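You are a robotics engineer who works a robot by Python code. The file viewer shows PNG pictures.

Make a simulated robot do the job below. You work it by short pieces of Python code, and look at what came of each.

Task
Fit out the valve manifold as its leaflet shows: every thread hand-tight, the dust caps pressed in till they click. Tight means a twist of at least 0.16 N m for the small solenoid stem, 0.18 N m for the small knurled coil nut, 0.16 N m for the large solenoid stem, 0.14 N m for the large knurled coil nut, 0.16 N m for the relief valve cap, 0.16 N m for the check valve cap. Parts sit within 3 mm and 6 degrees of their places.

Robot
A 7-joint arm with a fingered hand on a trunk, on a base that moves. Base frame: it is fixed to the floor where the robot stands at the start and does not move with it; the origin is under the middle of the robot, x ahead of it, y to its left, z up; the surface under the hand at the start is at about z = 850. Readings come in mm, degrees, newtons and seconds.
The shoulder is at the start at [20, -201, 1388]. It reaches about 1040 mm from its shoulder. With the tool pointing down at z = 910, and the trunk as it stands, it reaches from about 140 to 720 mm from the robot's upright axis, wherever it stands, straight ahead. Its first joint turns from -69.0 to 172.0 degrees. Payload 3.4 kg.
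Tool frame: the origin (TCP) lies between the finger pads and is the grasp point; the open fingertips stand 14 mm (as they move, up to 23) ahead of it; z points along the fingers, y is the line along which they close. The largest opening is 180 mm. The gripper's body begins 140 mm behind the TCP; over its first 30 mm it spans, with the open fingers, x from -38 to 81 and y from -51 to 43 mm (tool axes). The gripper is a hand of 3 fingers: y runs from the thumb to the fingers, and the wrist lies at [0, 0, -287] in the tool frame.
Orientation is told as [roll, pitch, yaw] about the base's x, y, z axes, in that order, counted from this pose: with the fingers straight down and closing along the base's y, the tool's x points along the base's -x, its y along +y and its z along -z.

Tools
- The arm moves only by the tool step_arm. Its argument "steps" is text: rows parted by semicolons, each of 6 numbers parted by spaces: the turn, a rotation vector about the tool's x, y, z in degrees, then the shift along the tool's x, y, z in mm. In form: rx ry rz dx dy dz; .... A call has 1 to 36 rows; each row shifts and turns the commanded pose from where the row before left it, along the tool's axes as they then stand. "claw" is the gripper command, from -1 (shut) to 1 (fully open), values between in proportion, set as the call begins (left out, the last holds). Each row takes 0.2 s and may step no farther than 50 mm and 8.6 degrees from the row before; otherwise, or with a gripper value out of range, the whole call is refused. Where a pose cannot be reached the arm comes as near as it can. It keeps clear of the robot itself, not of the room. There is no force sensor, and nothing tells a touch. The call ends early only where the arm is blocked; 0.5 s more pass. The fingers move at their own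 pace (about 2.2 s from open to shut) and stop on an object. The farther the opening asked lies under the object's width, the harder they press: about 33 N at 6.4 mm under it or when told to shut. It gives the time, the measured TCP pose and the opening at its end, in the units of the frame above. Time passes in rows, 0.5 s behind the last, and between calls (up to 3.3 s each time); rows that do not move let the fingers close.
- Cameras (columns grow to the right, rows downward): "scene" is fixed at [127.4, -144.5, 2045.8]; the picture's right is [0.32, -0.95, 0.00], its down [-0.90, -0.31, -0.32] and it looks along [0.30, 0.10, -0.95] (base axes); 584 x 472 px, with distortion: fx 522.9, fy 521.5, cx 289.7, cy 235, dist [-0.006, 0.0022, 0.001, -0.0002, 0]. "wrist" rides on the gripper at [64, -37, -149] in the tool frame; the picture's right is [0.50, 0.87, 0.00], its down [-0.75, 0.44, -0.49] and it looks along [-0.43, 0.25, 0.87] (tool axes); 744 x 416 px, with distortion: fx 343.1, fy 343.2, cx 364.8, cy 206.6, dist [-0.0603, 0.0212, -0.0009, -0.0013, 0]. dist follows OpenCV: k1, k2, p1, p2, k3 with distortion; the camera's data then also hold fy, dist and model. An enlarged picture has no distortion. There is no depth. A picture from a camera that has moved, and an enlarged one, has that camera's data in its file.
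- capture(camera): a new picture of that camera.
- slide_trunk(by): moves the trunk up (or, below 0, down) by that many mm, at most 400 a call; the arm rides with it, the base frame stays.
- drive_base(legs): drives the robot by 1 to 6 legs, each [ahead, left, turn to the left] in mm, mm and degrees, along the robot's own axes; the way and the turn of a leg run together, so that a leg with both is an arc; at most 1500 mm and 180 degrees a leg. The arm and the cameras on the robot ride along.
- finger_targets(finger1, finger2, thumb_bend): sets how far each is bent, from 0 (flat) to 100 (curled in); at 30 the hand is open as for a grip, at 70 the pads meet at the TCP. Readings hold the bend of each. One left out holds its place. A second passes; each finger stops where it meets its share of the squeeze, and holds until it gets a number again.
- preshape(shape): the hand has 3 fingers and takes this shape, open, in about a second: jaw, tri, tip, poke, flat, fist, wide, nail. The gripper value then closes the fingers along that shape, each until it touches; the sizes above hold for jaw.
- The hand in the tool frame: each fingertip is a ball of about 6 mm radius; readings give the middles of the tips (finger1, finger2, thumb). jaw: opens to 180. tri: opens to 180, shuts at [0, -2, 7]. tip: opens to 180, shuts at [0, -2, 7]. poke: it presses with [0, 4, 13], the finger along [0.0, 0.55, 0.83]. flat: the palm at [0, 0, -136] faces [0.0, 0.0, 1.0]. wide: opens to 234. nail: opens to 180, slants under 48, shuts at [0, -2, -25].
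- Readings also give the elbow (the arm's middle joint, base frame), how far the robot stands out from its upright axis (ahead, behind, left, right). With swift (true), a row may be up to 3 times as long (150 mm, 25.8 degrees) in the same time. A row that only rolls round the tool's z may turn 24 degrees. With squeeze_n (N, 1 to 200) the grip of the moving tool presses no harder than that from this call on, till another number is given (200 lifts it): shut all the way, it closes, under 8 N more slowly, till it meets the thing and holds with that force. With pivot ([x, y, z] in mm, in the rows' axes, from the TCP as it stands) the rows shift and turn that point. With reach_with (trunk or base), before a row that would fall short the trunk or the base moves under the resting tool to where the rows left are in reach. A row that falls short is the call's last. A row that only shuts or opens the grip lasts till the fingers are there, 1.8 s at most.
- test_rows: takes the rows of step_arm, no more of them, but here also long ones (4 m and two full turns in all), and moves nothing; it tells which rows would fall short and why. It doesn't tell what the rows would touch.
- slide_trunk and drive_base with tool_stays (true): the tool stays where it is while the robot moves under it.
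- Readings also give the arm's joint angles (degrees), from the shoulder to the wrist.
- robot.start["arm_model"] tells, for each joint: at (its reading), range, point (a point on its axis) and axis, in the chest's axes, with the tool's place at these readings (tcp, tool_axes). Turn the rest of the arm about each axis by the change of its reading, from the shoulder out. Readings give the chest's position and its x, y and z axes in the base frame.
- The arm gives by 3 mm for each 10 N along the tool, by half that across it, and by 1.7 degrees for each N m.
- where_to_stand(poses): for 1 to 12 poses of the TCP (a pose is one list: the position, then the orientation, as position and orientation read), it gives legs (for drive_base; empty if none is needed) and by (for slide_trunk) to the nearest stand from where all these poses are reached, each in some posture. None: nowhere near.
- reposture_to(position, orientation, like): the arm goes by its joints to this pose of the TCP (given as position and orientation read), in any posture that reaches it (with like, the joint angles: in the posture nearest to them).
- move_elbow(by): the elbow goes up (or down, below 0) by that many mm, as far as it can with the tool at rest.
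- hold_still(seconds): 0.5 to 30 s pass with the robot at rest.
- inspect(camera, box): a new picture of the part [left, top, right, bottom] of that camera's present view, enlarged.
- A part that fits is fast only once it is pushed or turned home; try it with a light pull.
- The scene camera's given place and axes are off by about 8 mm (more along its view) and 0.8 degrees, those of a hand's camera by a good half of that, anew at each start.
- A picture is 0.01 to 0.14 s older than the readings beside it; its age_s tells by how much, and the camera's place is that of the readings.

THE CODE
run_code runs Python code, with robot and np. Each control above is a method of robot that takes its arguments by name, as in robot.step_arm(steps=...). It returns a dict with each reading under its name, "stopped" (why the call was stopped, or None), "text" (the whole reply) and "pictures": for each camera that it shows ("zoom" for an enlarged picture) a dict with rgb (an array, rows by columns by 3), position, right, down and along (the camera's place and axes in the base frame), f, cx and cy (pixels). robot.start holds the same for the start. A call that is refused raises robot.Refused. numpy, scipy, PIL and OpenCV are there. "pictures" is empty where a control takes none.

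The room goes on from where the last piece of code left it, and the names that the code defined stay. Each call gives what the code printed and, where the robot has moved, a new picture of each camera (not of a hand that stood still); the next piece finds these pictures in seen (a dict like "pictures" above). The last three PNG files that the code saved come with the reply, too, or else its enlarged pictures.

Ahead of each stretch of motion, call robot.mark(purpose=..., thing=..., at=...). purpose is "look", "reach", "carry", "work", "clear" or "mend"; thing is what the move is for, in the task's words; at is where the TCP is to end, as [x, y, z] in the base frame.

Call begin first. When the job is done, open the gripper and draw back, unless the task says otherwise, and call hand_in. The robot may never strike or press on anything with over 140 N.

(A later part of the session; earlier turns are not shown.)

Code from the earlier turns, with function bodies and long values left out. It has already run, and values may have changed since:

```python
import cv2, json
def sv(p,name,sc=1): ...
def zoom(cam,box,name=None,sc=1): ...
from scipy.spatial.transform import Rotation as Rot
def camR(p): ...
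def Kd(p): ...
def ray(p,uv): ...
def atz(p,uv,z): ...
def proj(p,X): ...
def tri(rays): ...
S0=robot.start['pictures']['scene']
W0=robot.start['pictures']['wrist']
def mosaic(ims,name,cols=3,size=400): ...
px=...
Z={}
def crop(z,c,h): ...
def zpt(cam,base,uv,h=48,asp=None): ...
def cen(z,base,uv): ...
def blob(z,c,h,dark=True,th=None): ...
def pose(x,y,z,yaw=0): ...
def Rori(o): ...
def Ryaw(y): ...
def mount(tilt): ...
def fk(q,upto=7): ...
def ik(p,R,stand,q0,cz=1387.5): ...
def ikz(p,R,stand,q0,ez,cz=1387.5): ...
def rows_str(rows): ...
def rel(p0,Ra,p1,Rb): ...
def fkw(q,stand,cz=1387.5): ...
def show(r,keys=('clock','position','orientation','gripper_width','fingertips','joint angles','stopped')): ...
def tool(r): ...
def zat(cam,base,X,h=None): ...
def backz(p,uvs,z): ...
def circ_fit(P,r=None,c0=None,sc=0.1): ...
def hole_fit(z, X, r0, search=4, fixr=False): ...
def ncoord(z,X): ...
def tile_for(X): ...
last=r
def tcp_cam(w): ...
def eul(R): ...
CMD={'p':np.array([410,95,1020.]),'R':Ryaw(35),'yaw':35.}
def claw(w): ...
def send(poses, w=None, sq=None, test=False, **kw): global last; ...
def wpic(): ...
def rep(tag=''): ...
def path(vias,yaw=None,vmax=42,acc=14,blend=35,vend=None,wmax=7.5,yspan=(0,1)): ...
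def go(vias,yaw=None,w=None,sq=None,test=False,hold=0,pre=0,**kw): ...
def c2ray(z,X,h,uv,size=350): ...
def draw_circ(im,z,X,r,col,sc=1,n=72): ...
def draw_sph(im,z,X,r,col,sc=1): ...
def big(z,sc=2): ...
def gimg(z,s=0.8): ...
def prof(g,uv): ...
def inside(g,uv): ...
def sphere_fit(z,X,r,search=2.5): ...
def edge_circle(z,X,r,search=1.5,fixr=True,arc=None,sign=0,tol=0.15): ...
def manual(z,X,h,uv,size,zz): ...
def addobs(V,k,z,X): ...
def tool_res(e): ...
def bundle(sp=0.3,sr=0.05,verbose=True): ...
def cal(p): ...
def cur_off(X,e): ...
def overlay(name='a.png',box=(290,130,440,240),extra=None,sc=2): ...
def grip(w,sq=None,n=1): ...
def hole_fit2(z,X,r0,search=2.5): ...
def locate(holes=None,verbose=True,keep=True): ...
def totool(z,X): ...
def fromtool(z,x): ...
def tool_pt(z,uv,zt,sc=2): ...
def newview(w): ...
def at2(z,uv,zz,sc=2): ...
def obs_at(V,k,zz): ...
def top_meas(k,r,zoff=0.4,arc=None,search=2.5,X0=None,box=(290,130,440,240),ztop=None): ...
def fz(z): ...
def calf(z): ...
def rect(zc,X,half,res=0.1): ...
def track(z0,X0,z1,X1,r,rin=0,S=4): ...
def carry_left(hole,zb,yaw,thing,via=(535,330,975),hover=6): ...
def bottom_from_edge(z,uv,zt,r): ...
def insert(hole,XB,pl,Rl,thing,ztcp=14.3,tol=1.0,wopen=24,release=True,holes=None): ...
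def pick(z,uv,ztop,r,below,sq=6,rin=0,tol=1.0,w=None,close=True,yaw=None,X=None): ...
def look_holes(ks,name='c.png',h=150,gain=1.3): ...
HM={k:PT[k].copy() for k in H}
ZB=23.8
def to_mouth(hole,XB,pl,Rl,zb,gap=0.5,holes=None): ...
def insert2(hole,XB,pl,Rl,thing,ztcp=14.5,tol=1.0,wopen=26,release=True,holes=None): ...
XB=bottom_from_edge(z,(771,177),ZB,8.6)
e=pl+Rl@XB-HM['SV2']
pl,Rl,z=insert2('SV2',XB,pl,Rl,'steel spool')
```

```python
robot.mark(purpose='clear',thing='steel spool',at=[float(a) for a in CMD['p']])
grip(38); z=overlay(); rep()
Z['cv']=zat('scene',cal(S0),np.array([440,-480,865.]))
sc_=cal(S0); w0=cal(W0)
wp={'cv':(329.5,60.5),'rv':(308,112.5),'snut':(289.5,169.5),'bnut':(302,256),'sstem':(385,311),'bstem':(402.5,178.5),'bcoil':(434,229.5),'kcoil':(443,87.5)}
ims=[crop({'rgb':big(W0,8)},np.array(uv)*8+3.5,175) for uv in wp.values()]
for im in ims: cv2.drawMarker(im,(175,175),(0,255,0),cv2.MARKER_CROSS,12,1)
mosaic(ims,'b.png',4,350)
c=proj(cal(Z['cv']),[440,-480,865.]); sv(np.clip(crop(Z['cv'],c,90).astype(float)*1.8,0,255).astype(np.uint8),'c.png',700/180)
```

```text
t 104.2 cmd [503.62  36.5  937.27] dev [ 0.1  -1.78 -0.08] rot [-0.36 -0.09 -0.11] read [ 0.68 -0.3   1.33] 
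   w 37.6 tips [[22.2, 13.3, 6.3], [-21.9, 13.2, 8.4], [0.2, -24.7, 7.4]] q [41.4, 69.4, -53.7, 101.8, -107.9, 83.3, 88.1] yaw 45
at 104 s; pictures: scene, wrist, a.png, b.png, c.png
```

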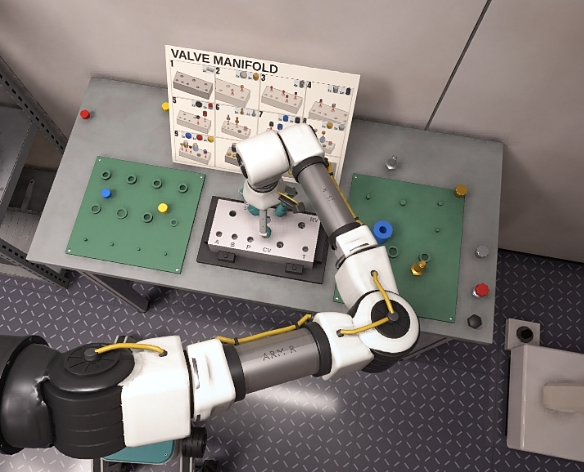

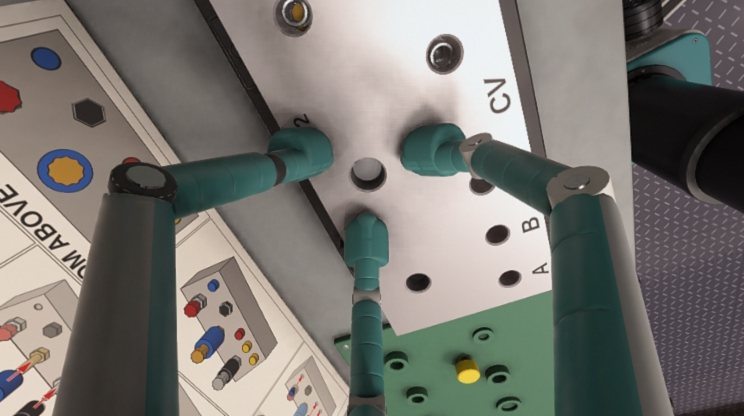

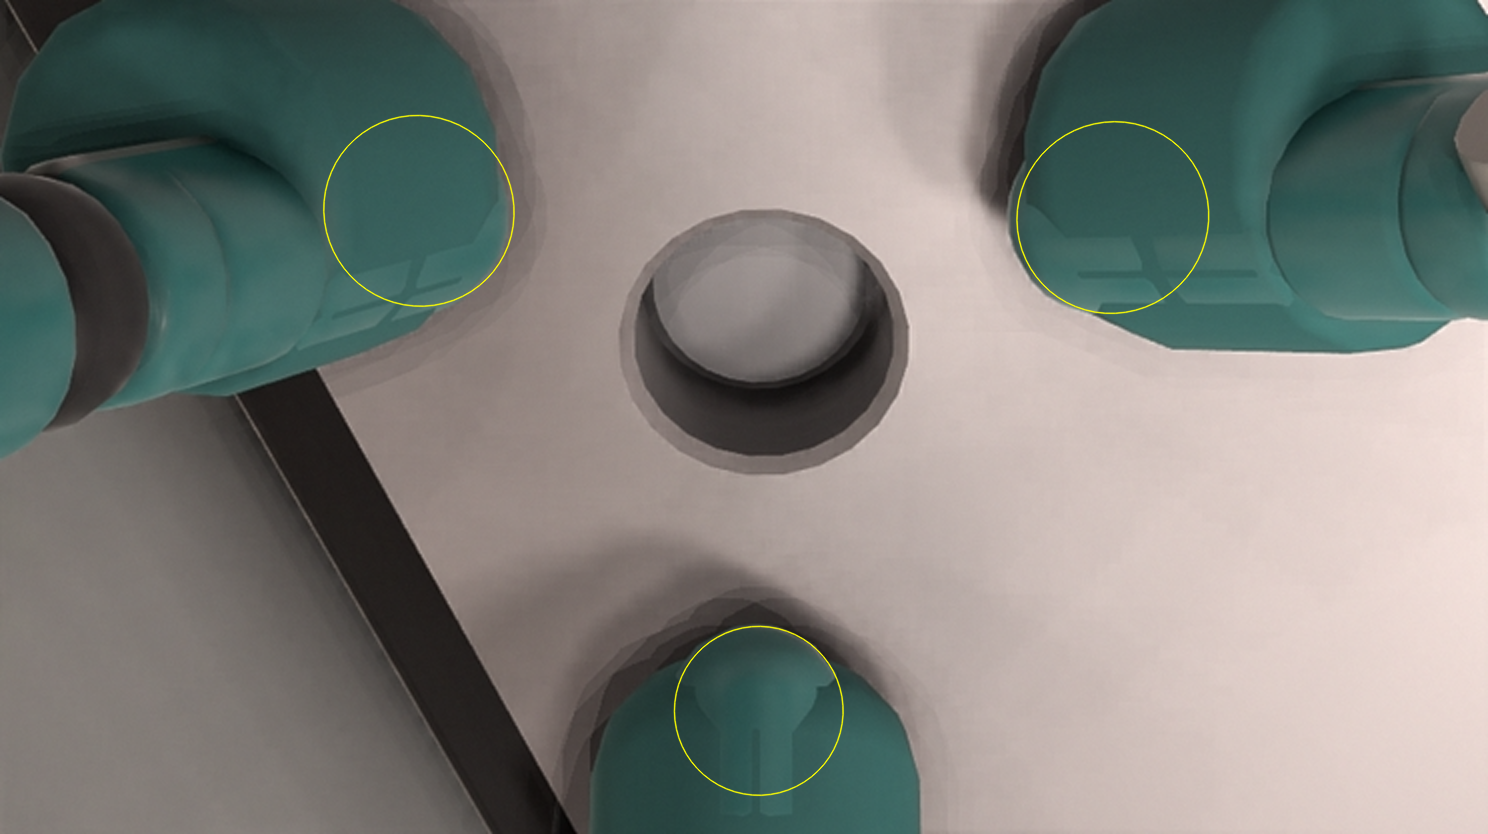

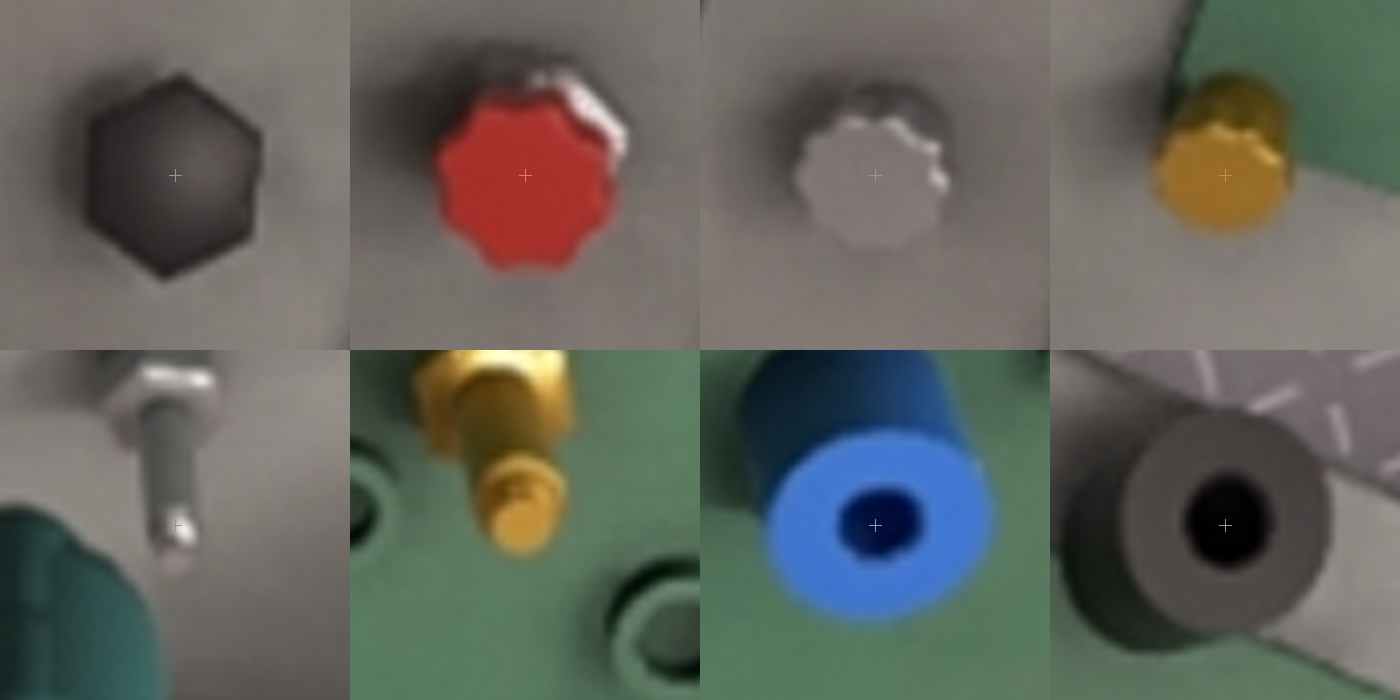

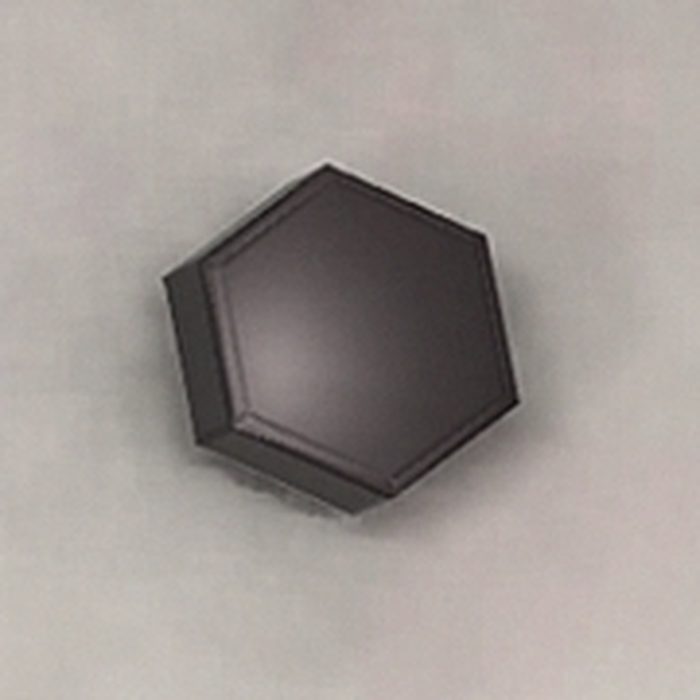

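```python
sp_={'sstem':(203,88),'bnut':(185,172),'bcoil':(198,159),'bstem':(239,128),'snut':(187,161),'rv':(197,168),'kcoil':(193,188)}
wo={'cv':(173,178),'rv':(176,182),'snut':(170,183),'bnut':(170,180),'sstem':(177,206),'bstem':(170,177),'bcoil':(180,175),'kcoil':(177,172)}
def sray(k,uv):
    if k=='cv':
        zc=cal(Z['cv']); c=np.round(proj(zc,[440,-480,865.])); return ray(zc,c-90+(np.array(uv)+0.5)*180/700-0.5)
    c=np.round(proj(Z[k],atz(S0,px[k],860))); return ray(cal(Z[k]),c-90+(np.array(uv)+0.5)*180/350-0.5)
sp_['cv']=(360,330); RP={}
for k in sp_:
    c=np.round(np.array(wp[k])*8+3.5); uv=(c+np.array(wo[k])-175+0.5)/8-0.5
    X,res=tri([sray(k,sp_[k]),ray(w0,uv)]); RP[k]=X; print(k,X,res)
def onz(r,zz): return r[0]+r[1]*(zz-r[0][2])/r[1][2]
def zof(r,xy):
    t=(np.array(xy[:2])-r[0][:2])@r[1][:2]/(r[1][:2]@r[1][:2]); return (r[0]+t*r[1])[2]
print('sstem hex top z',zof(sray('sstem',(163,184)),RP['sstem']),'bstem hex top',zof(sray('bstem',(171,203)),RP['bstem']))
for k,vs,zz in [('cv',[(330,163),(487,235),(518,403),(391,497),(235,427),(202,262)],RP['cv'][2]-1),('sstem',[(118,127),(238,186),(205,243),(125,243),(88,183)],869),('bstem',[(130,131),(90,192),(126,258),(210,270),(252,213)],877),('rv',[(88,137),(80,220),(148,270)],869)]:
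    print(k,[(round(float(np.hypot(*(onz(sray(k,v),zz)-RP[k])[:2])),1),round(float(np.degrees(np.arctan2(*(onz(sray(k,v),zz)-RP[k])[[1,0]]))%60),1)) for v in vs])
v=onz(sray('cv',(202,262)),RP['cv'][2]-1); print('cv hex bottom',zof(sray('cv',(164,276)),v))
for stand_ in [(70,50,22),(60,40,15),(40,20,25)]:
    print(stand_); q=np.array([40,70,-50,100,-105,82,90.])
    for nm,p_,y in [('cv',(440,-480,870),0),('rv',(513,-475,885),0),('sstem',(752,-200,870),0),('bnut',(738,-375,885),0),('kcoil',(388,-330,885),0),('bcoil',(570,-220,895),0),('CV',(455,-11,936),0),('RV',(514,-43,950),0),('SV1',(491,115,936),0),('SV1 up',(491,115,1050),0),('SV2 up',(502,36,1060),0)]:
        q,e,el=ikz(p_,Ryaw(y),stand_,q,1260); print('  ',nm,q.round(0),round(e,1),el.round(0))
```

```text
sstem [ 758.42 -199.13  914.71] [0.28091146651196985, 0.280911466512074]
bnut [ 741.62 -377.33  878.92] [0.36568280287655025, 0.3656828028767323]
bcoil [ 572.43 -222.27  900.27] [0.24078014794804167, 0.2407801479480126]
bstem [ 514.04 -325.21  930.82] [0.027261109833446387, 0.027261109833448864]
snut [ 610.3  -461.36  867.54] [0.20380021250339633, 0.20380021250355423]
rv [ 509.58 -472.93  893.04] [0.885641559587114, 0.8856415595871584]
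kcoil [ 391.16 -335.46  888.86] [0.44415569146922146, 0.4441556914691391]
cv [ 440.03 -478.87  871.33] [0.8263980546454553, 0.8263980546453068]
sstem hex top z 870.566377792725 bstem hex top 876.5518660324858
cv [(16.9, 21.4), (16.8, 25.5), (15.7, 26.6), (14.9, 24.3), (15.0, 21.8), (15.9, 20.8)]
sstem [(16.4, 49.4), (16.1, 49.9), (15.3, 51.5), (15.5, 45.4), (15.5, 45.1)]
bstem [(15.9, 44.5), (15.8, 41.5), (14.8, 38.1), (15.1, 44.3), (15.7, 40.7)]
rv [(16.6, 0.5), (15.0, 4.2), (14.0, 8.8)]
cv hex bottom 859.9190572591995
(70, 50, 22)
   cv [ 119.  130. -130.   93. -110.   75.   84.] 0.0 [  98. -481. 1260.]
   rv [ 128.  122. -136.   85. -108.   77.   86.] 0.0 [ 167. -486. 1260.]
   sstem [  50.   59.  -62.   60. -103.   74.  110.] 0.0 [ 444. -348. 1260.]
   bnut [  32.   66.  -36.   51. -105.   77.   88.] 0.0 [ 393. -401. 1260.]
   kcoil [ 116.  133. -136.  120. -118.   78.  109.] 0.0 [  74. -476. 1260.]
   bcoil [  -7.   71.   -9.  101. -111.   79.  126.] 0.0 [ 310. -453. 1260.]
   CV [  47.   62.  -68.  123. -115.   86.  170.] 0.0 [ 429. -365. 1260.]
   RV [  40.   65.  -55.  116. -112.   88.  157.] 0.0 [ 411. -384. 1260.]
   SV1 [  52.   41.  -67.  108. -117.   94.  172.] 0.4 [ 480. -242. 1212.]
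   SV1 up [  51.   36.  -48.  113. -114.  115.  172.] 0.4 [ 483. -216. 1202.]
   SV2 up [  55.   52.  -53.  118. -105.  106.  169.] 0.0 [ 471. -309. 1260.]
(60, 40, 15)
   cv [ 129.  120. -142.   92. -110.   75.   88.] 0.0 [  99. -504. 1260.]
   rv [ 117.   98. -147.   83.  -90.   60.   92.] 0.4 [ 207. -518. 1351.]
   sstem [  60.   48.  -72.   51. -102.   74.  107.] 0.0 [ 437. -332. 1260.]
   bnut [  51.   57.  -54.   44. -105.   77.   87.] 0.0 [ 392. -391. 1260.]
   kcoil [ 126.  121. -147.  118. -117.   78.  114.] 0.1 [  89. -504. 1262.]
   bcoil [  29.   68.  -44.   96. -110.   79.  126.] 0.0 [ 312. -455. 1260.]
   CV [  58.   53.  -78.  117. -113.   86.  168.] 0.0 [ 415. -364. 1260.]
   RV [  54.   56.  -68.  110. -111.   88.  156.] 0.0 [ 401. -381. 1260.]
   SV1 [  67.   33.  -85.  100. -110.   86.  172.] 0.0 [ 477. -240. 1260.]
   SV1 up [  65.   32.  -66.  106. -108.  104.  172.] 0.0 [ 478. -233. 1258.]
   SV2 up [  61.   43.  -60.  112. -106.  106.  166.] 0.0 [ 451. -306. 1260.]
(40, 20, 25)
   cv [ 120.  130. -131.   94. -110.   75.   89.] 0.0 [  99. -509. 1260.]
   rv [ 129.  121. -137.   86. -108.   77.   90.] 0.0 [ 169. -510. 1260.]
   sstem [  52.   57.  -63.   55. -103.   74.  109.] 0.0 [ 443. -345. 1260.]
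   bnut [  35.   65.  -37.   48. -105.   77.   89.] 0.0 [ 393. -406. 1260.]
   kcoil [ 118.  131. -138.  120. -118.   78.  115.] 0.0 [  91. -508. 1260.]
   bcoil [   0.   71.  -15.   99. -111.   79.  128.] 0.0 [ 319. -462. 1260.]
   CV [  49.   60.  -68.  118. -113.   86.  170.] 0.0 [ 429. -365. 1260.]
   RV [  44.   63.  -57.  111. -111.   88.  158.] 0.0 [ 413. -385. 1260.]
   SV1 [  58.   41.  -73.  102. -114.   90.  172.] 0.2 [ 479. -242. 1235.]
   SV1 up [  57.   38.  -54.  107. -112.  109.  172.] 0.3 [ 481. -226. 1230.]
   SV2 up [  56.   51.  -53.  113. -106.  106.  168.] 0.0 [ 464. -308. 1260.]
at 104 s; pictures: none, as the robot has not moved
```

```python
zf=zoom('wrist',[80,110,360,260]); sv(zf,'a.png',2)
zs=zoom('scene',[225,150,325,240]); sv(zs,'b.png',2)
def toolray(z,uv,sc=2):
    zc=cal(z); o,v=ray(zc,(np.array(uv,float)+0.5)/sc-0.5); p,R=tcp_cam(z); return R.T@(o-p),R.T@v
print(zf['f'])
for stand_ in [(95,-20,9),(85,10,10)]:
    print(stand_); q=np.array([30,65,-40,100,-110,80,0.])
    for nm,p_,y in [('bcoil',(570,-220,895),140),('kcoil',(388,-330,885),140),('cv',(440,-480,870),140),('rv',(513,-475,885),140),('bnut',(738,-375,885),140),('sstem',(752,-200,870),140),('RV',(514,-43,950),140),('CV',(455,-11,936),140),('SV1',(491,115,936),140),('SV1 up',(491,115,1050),140)]:
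        q,e,el=ikz(p_,Ryaw(y),stand_,q,1230); print('  ',nm,q.round(0),round(e,1),el.round(0))
```

```text
882.9
(95, -20, 9)
   bcoil [  39.   58.  -55.  101. -115.   84.   -5.] 0.0 [ 346. -495. 1230.]
   kcoil [ -36.   62.   13.  125. -123.   83.  -16.] 0.0 [ 119. -559. 1230.]
   cv [ -40.   59.   28.  103. -117.   81.  -44.] 0.0 [  98. -557. 1230.]
   rv [ -21.   64.   13.   95. -115.   83.  -42.] 0.0 [ 170. -558. 1230.]
   bnut [  48.   50.  -46.   57. -116.   83.  -43.] 0.0 [ 394. -454. 1230.]
   sstem [  57.   38.  -64.   57. -113.   80.  -26.] 0.0 [ 451. -378. 1230.]
   RV [  57.   41.  -72.  109. -114.   93.   22.] 0.0 [ 442. -393. 1230.]
   CV [  59.   37.  -80.  115. -116.   91.   34.] 0.0 [ 455. -368. 1230.]
   SV1 [  64.   18.  -82.   95. -114.   91.   34.] 0.0 [ 493. -242. 1230.]
   SV1 up [  63.   15.  -65.  100. -114.  110.   34.] 0.0 [ 494. -226. 1230.]
(85, 10, 10)
   bcoil [  33.   61.  -47.   99. -115.   84.  -10.] 0.0 [ 323. -474. 1230.]
   kcoil [ 111.   97. -147.  121. -113.   61.   -9.] 0.4 [ 182. -559. 1355.]
   cv [ 121.  108. -147.   98. -103.   65.  -43.] 0.8 [ 128. -556. 1316.]
   rv [ 112.   90. -147.   89.  -89.   55.  -42.] 0.3 [ 228. -552. 1373.]
   bnut [  47.   51.  -42.   52. -117.   83.  -49.] 0.0 [ 388. -422. 1230.]
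   sstem [  56.   40.  -61.   55. -114.   80.  -30.] 0.0 [ 439. -356. 1230.]
   RV [  54.   46.  -68.  110. -114.   93.   18.] 0.0 [ 418. -387. 1230.]
   CV [  57.   43.  -77.  116. -116.   91.   30.] 0.0 [ 431. -368. 1230.]
   SV1 [  63.   23.  -81.   98. -114.   91.   32.] 0.0 [ 481. -242. 1230.]
   SV1 up [  62.   20.  -64.  103. -113.  110.   33.] 0.0 [ 484. -226. 1230.]
at 104 s; pictures: a.png, b.png
```

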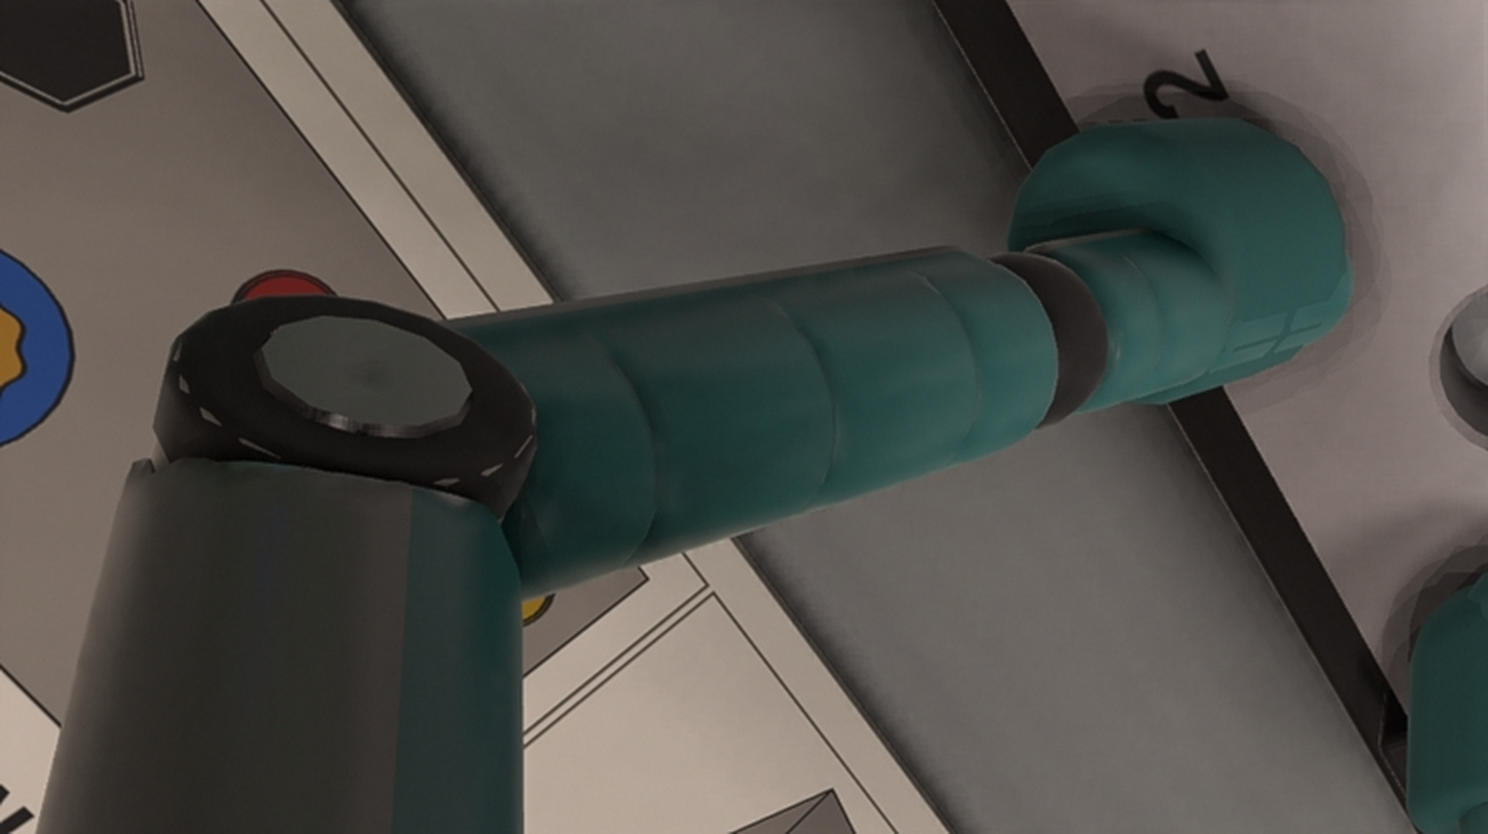

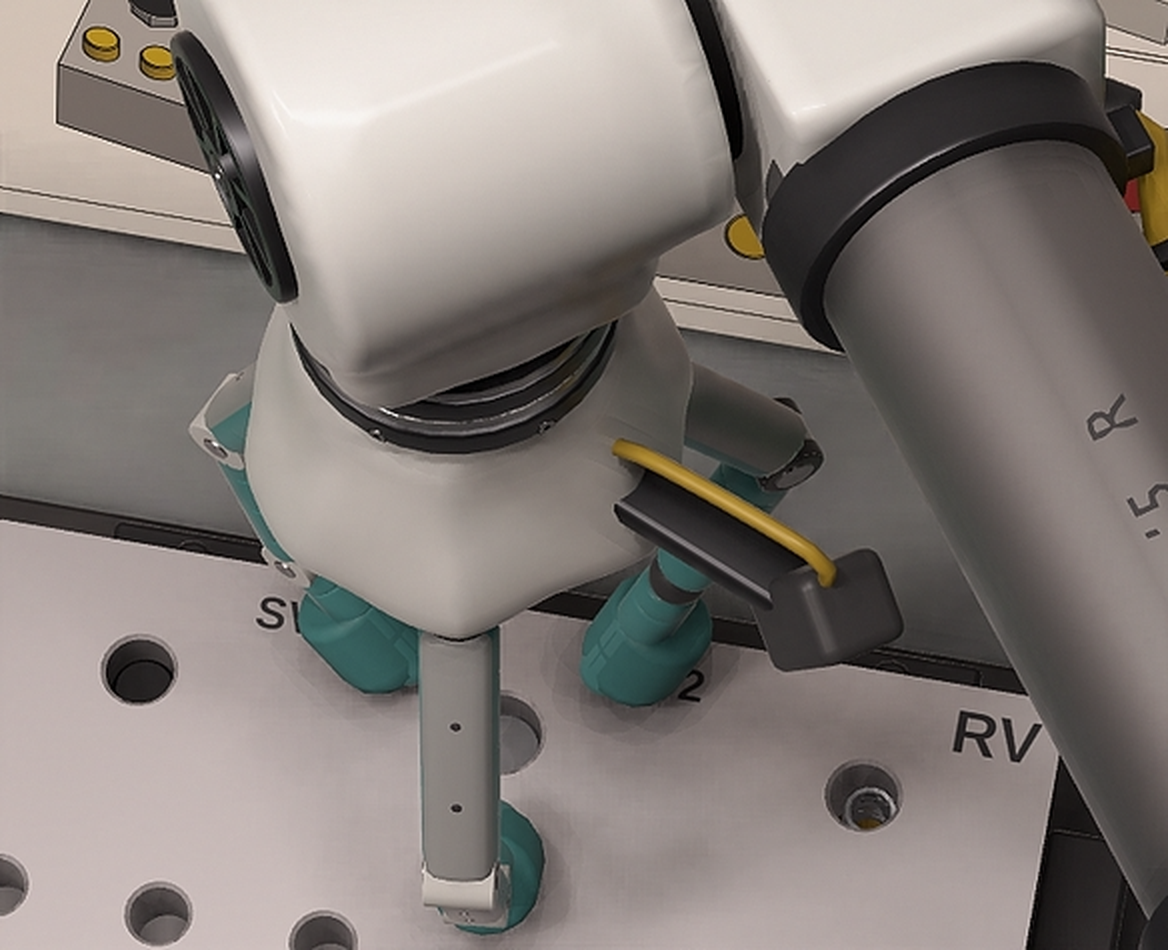

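```python
def onx(uv,x):
    o,v=toolray(zf,uv); P=o+v*(x-o[0])/v[0]; return P
print('knuckle face',onx((348,390),8),onx((170,360),8),onx((535,415),8))
for nm,uv in [('mid outer a',(460,318)),('mid outer b',(940,247)),('mid inner a',(530,595)),('mid inner b',(1020,440)),('sleeve outer top',(1012,230)),('sleeve outer',(1030,165)),('sleeve o2',(1085,128)),('sleeve o3',(1230,118)),('sleeve o4',(1310,175)),('tip',(1352,280)),('prox outer',(135,465)),('prox outer2',(45,830))]:
    print(nm,onx(uv,0))
# cross-check knuckle by triangulation with the scene camera
zc=cal(zf); r_a=ray(zc,np.array([365,373])/2); r_b=ray(cal(zs),np.array([793,466])/2); X,res=tri([r_a,r_b]); print(totool(zf,X),res)
```

```text
knuckle face [  8.   -65.4  -75.89] [  8.   -70.98 -78.94] [  8.   -59.06 -71.83]
mid outer a [ -0.   -69.04 -55.34]
mid outer b [  0.   -51.19 -19.83]
mid inner a [  0.   -55.98 -74.3 ]
mid inner b [  0.   -39.28 -40.68]
sleeve outer top [  0.   -47.64 -11.1 ]
sleeve outer [  0.   -49.6    2.72]
sleeve o2 [  0.   -47.65  17.03]
sleeve o3 [  0.   -36.04  40.28]
sleeve o4 [  0.   -25.96  36.36]
tip [ -0.   -18.98  14.7 ]
prox outer [  0.   -72.54 -76.67]
prox outer2 [  0.   -62.97 -96.44]
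[  4.06 -66.88 -69.36] [0.612150466287188, 0.6121504662872055]
at 104 s; pictures: none, as the robot has not moved
```

```python
robot.mark(purpose='reach',thing='check valve cap',at=[440,-479,872])
p=CMD['p'].copy()
go([(p[0],p[1],975),(p[0]-25,p[1]-25,990)],75,blend=25,acc=10,w=40,yspan=(0.1,1))
rep(); b0=np.array(last['robot x, y, heading']); dev0=(tcp_cam(wpic())[0]+np.array(last['position']))/2-CMD['p']; y0=(eul(tcp_cam(wpic())[1])[2]+last['orientation'][2])/2-CMD['yaw']
def drive(legs):
    global last
    w0_=wpic(); pa=(tcp_cam(w0_)[0]+np.array(last['position']))/2; ya=(eul(tcp_cam(w0_)[1])[2]+last['orientation'][2])/2
    r=robot.drive_base(legs=legs); last=r; print(r['text'])
    w1=wpic(); pb=(tcp_cam(w1)[0]+np.array(last['position']))/2; yb=(eul(tcp_cam(w1)[1])[2]+last['orientation'][2])/2
    dy=(yb-ya+180)%360-180; Rz=Rot.from_euler('z',dy,degrees=True).as_matrix()
    z_=CMD['p'][2]; CMD['p']=pb+Rz@(CMD['p']-pa); CMD['p'][2]=z_; CMD['R']=Rz@CMD['R']; CMD['yaw']+=dy
drive([[40,-305,-5.9]]); w=rep()
```

```text
t 105.9 cmd [478.62  11.5  990.  ] dev [-0.41  0.58  1.29] rot [ 0.26 -0.11 -0.07] read [ 0.48 -1.1   0.3 ] 
   w 39.2 tips [[22.6, 13.8, 6.8], [-22.7, 13.3, 7.9], [0.2, -26.9, 7.1]] q [42.5, 77.6, -52.2, 108.4, -101.7, 84.1, 57.9] yaw 75
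clock: 108.7
position: [545.2, -334.1, 990.9]
orientation: [0.0, 0.0, 68.4]
gripper_width: 39.2
shape: jaw
bend: [61.0, 61.0, 61.0]
fingertips: [[22.6, 13.8, 6.8], [-22.7, 13.3, 7.9], [0.2, -26.9, 7.1]]
joint angles: [42.6, 77.6, -52.2, 108.3, -101.9, 84.4, 58.0]
elbow: [276.7, -566.1, 1321.7]
trunk travel left (down, up): [-494.0, 48.0]
robot x, y, heading: [89.9, -13.6, 8.3]
stands out: [483.0, 284.0, 261.0, 655.0]
chest position: [93.0, -23.4, 1387.0]
chest axes: [[0.9896, 0.1438, -0.0032], [-0.1438, 0.9896, 0.006], [0.004, -0.0055, 1.0]]
 t 108.7 cmd [ 544.82 -333.7   990.  ] dev [-0.38 -0.12  0.67] rot [ 0.06 -0.06 -0.08] read [ 0.38 -0.4   0.9 ] 
   w 39.2 tips [[22.6, 13.8, 6.8], [-22.7, 13.3, 7.9], [0.2, -26.9, 7.1]] q [42.6, 77.6, -52.2, 108.3, -101.9, 84.4, 58.0] yaw 68.5
at 109 s; pictures: scene, wrist
```

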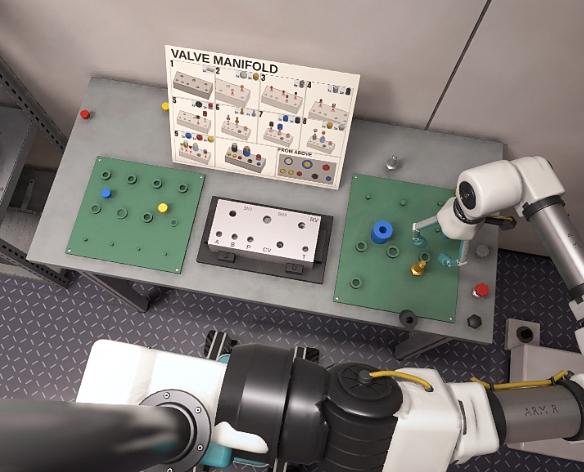

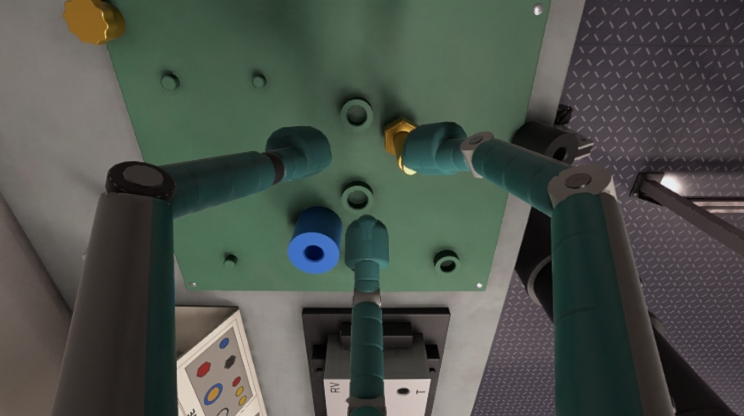

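```python
wc=cal(w); ZS={}; ims=[]
for k in ['bnut','bcoil']:
    zz=cal(zat('wrist',wc,RP[k]-[0,0,10],1.3)); ZS[k]=zz; ims.append(zz['rgb'])
sv(np.vstack(ims),'b.png',1.5)
t=RP['cv']; vias=[(t[0]+3,t[1]+4,965),(t[0],t[1],897)]
print(go(vias,143.4,test=True))
go(vias,143.4,blend=45,acc=12,vend=7,yspan=(0,0.9))
w=rep(); z=overlay(); print(last['elbow'])
```

```text
every row is in reach
fingertips at the last pose, as now bent (base frame): [[450.0, -504.0, 890.0], [413.0, -477.0, 889.0], [455.0, -459.0, 890.0]]
 t 112.2 cmd [ 440.03 -478.87  897.  ] dev [-2.68  1.7  -0.35] rot [ 0.13  0.1  -0.14] read [-0.83  0.87  0.9 ] 
   w 39.2 tips [[22.6, 13.8, 6.8], [-22.7, 13.3, 7.9], [0.2, -26.9, 7.1]] q [27.4, 98.3, -66.9, 105.8, -93.7, 50.2, -34.2] yaw 143.4
[190.7, -591.2, 1418.7]
at 112 s; pictures: scene, wrist, b.png, a.png
```

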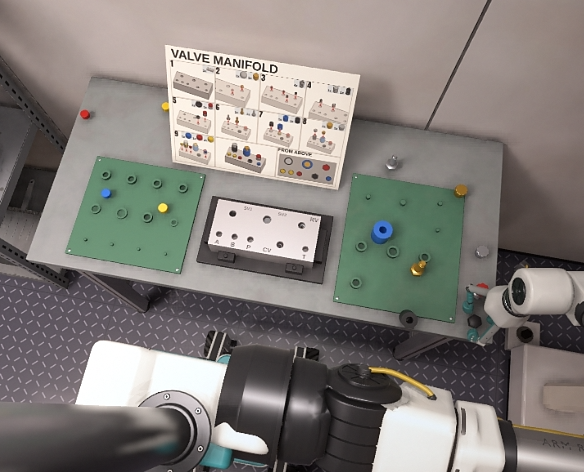

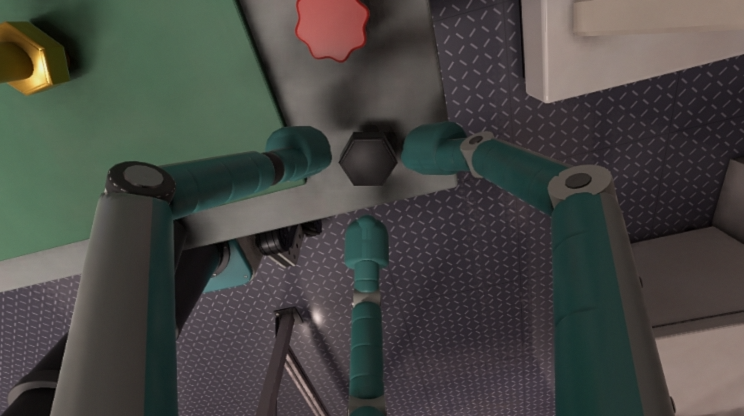

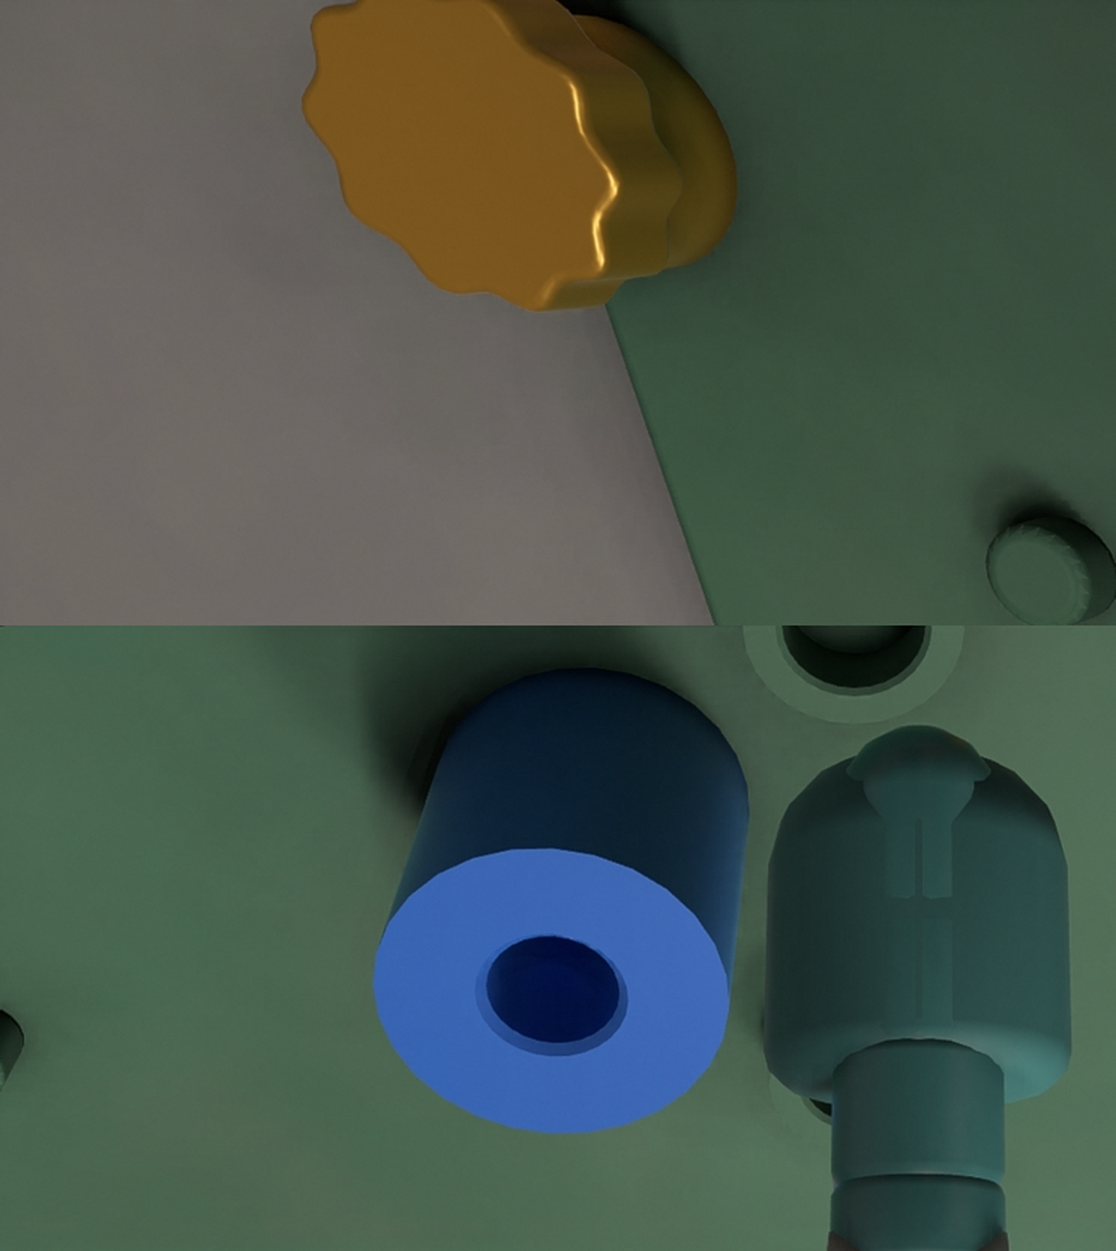

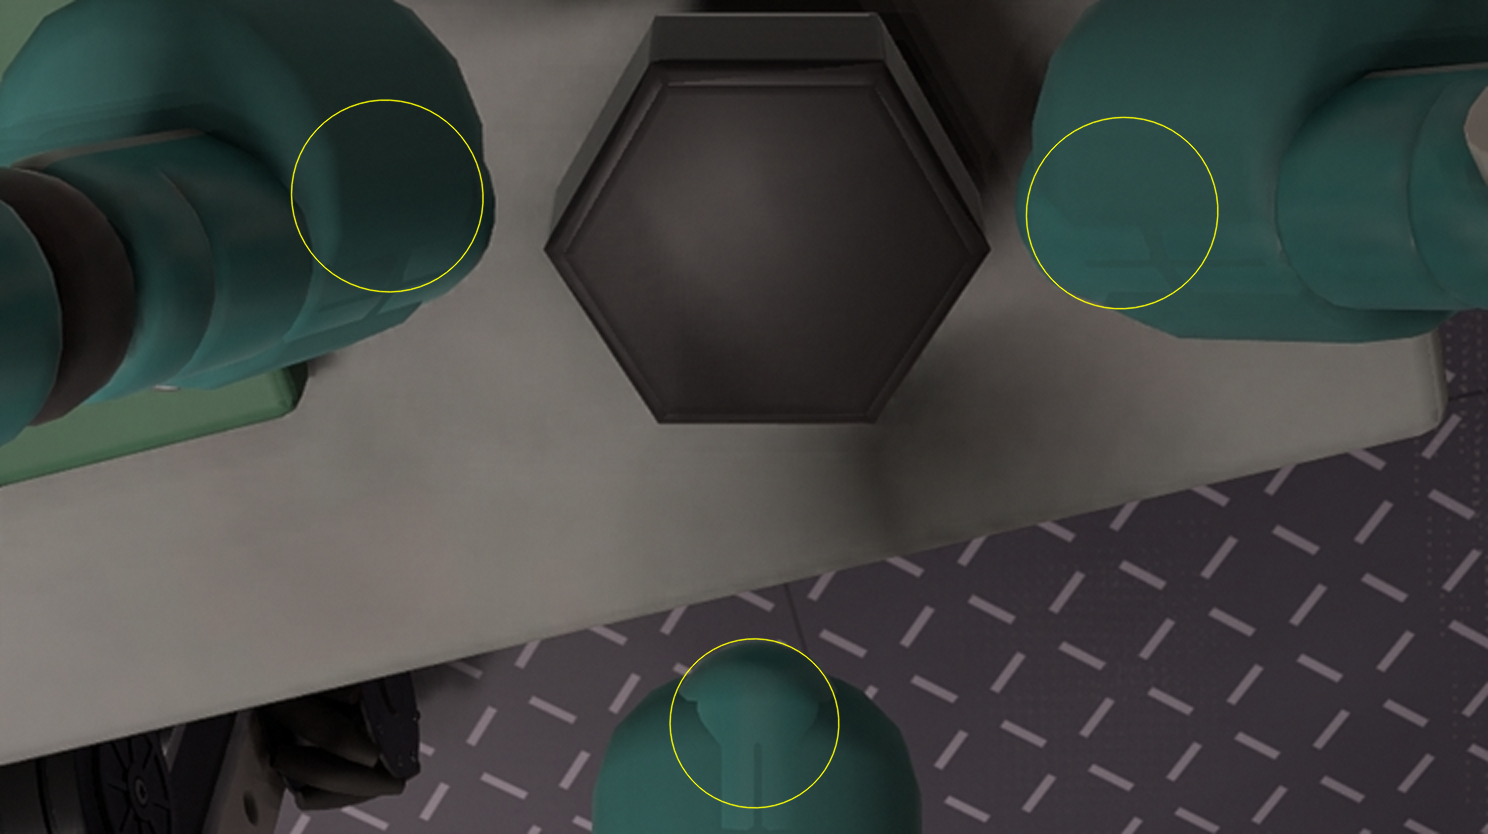

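```python
z0=calf(z); vs=[(657,60),(884,59),(990,249),(876,423),(659,423),(544,249)]
svs=[(330,163),(487,235),(518,403),(391,497),(235,427),(202,262)]
for zz in (868,869,870,871,872):
    A=np.array([at2(z0,v,zz) for v in vs]); B=np.array([onz(sray('cv',v),zz) for v in svs])
    print(zz,A.mean(0),B.mean(0),np.linalg.norm(A-A.mean(0),axis=1).mean(),np.linalg.norm(B-B.mean(0),axis=1).mean())
A=np.array([at2(z0,v,870) for v in vs]); c=A.mean(0); print(np.degrees(np.arctan2((A-c)[:,1],(A-c)[:,0]))%60)
print('hex bottom',zof(ray(z0,np.array([655,16])/2),A[0]),zof(ray(z0,np.array([877,13])/2),A[1]))
zr=calf(zat('wrist',cal(w),RP['rv'],1.3)); sv(zr,'b.png',2)
zb=calf(zat('wrist',cal(w),np.r_[RP['bstem'][:2],877],1.3)); sv(zb,'c.png',2)
```

```text
868 [ 438.32 -478.45  868.  ] [ 441.62 -479.56  868.  ] 16.330020773579477 15.873966589777721
869 [ 438.72 -478.49  869.  ] [ 441.35 -479.27  869.  ] 16.237431141127725 15.860436328486491
870 [ 439.13 -478.53  870.  ] [ 441.09 -478.98  870.  ] 16.14484150867603 15.846906067195306
871 [ 439.54 -478.56  871.  ] [ 440.82 -478.69  871.  ] 16.05225187622429 15.83337580590412
872 [ 439.94 -478.6   872.  ] [ 440.55 -478.41  872.  ] 15.95966224377257 15.819845544612908
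[22.49 23.9  23.22 23.53 23.32 23.59]
hex bottom 860.1651861048874 859.5356193496482
at 112 s; pictures: b.png, c.png
```

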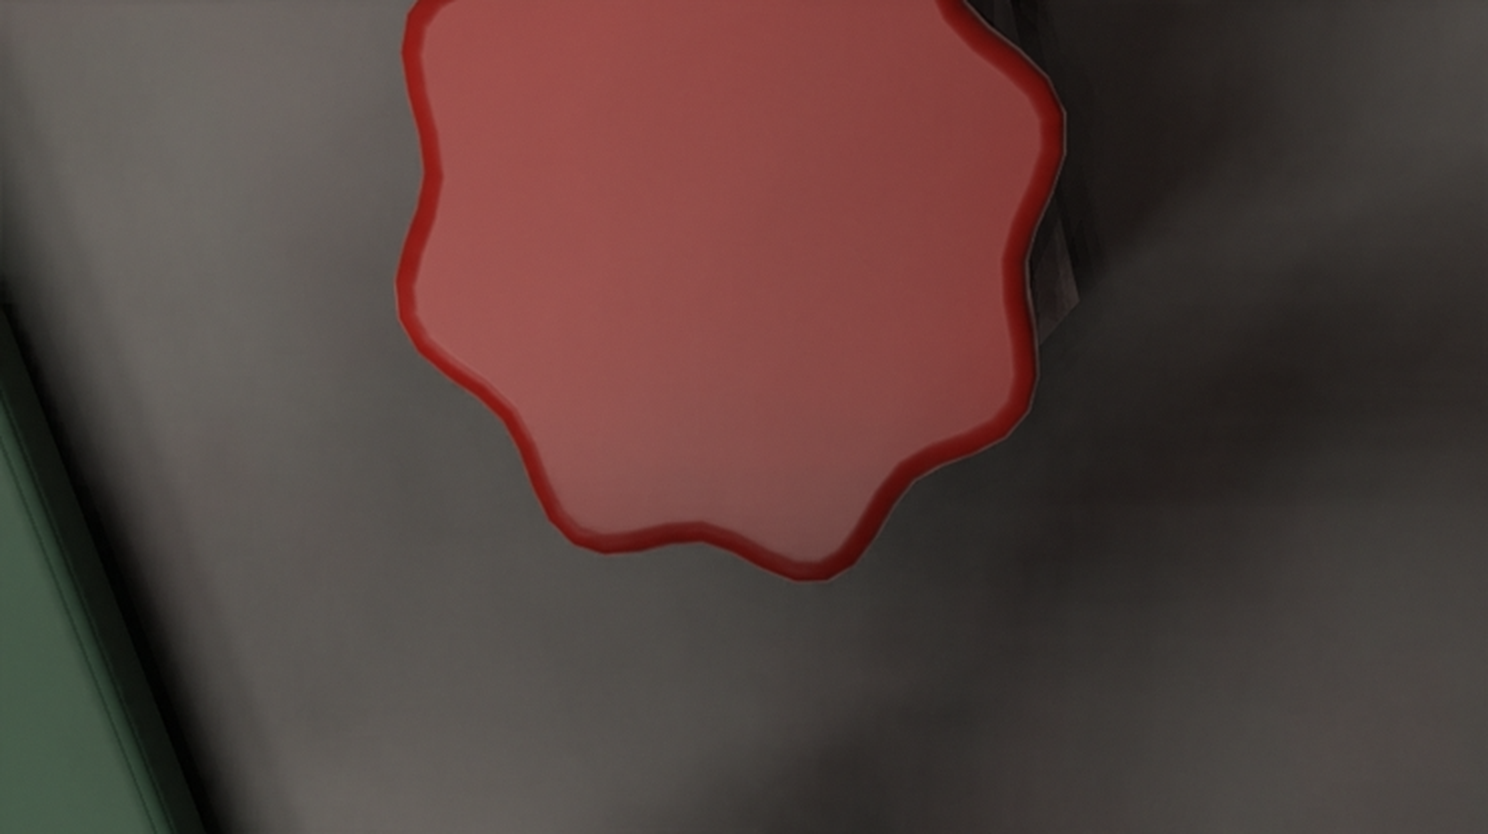

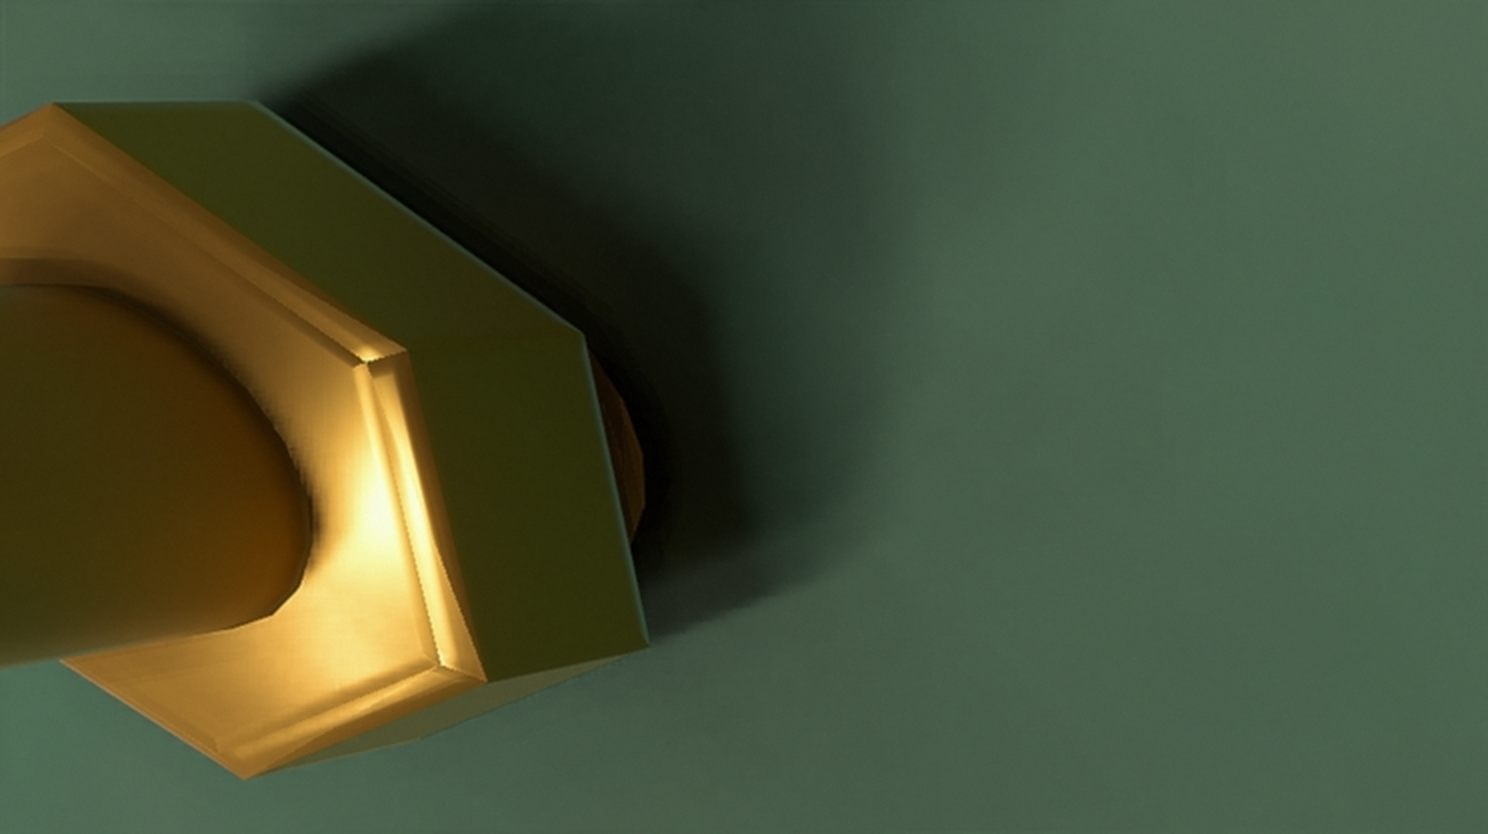

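```python
A=np.array([at2(z0,v,871.8) for v in vs]); c=A.mean(0)
z,zt=pick(z,None,871.8,14.0,3.2,sq=14,tol=1.0,X=c)
```

```text
top [ 439.86 -478.59  871.8 ] move [  2.52  -1.42 -21.58] dev [-2.68  1.7   0.18]
offset [ 0.42  1.45 -4.12] score 0.95
offset [-0.77  0.13 -4.37] score 0.93
 t 115.3 cmd [ 441.89 -478.16  875.51] dev [-1.6  -1.26  0.71] rot [ 0.04 -0.3  -0.2 ] read [ 0.61 -1.04  0.59] 
   w 24.9 tips [[16.3, 8.6, 7.5], [-14.7, 10.0, 7.0], [0.6, -16.9, 5.7]] q [26.5, 96.1, -67.6, 103.8, -95.4, 48.6, -33.7] yaw 143.4
at 115 s; pictures: scene, wrist, b.png, a.png
```

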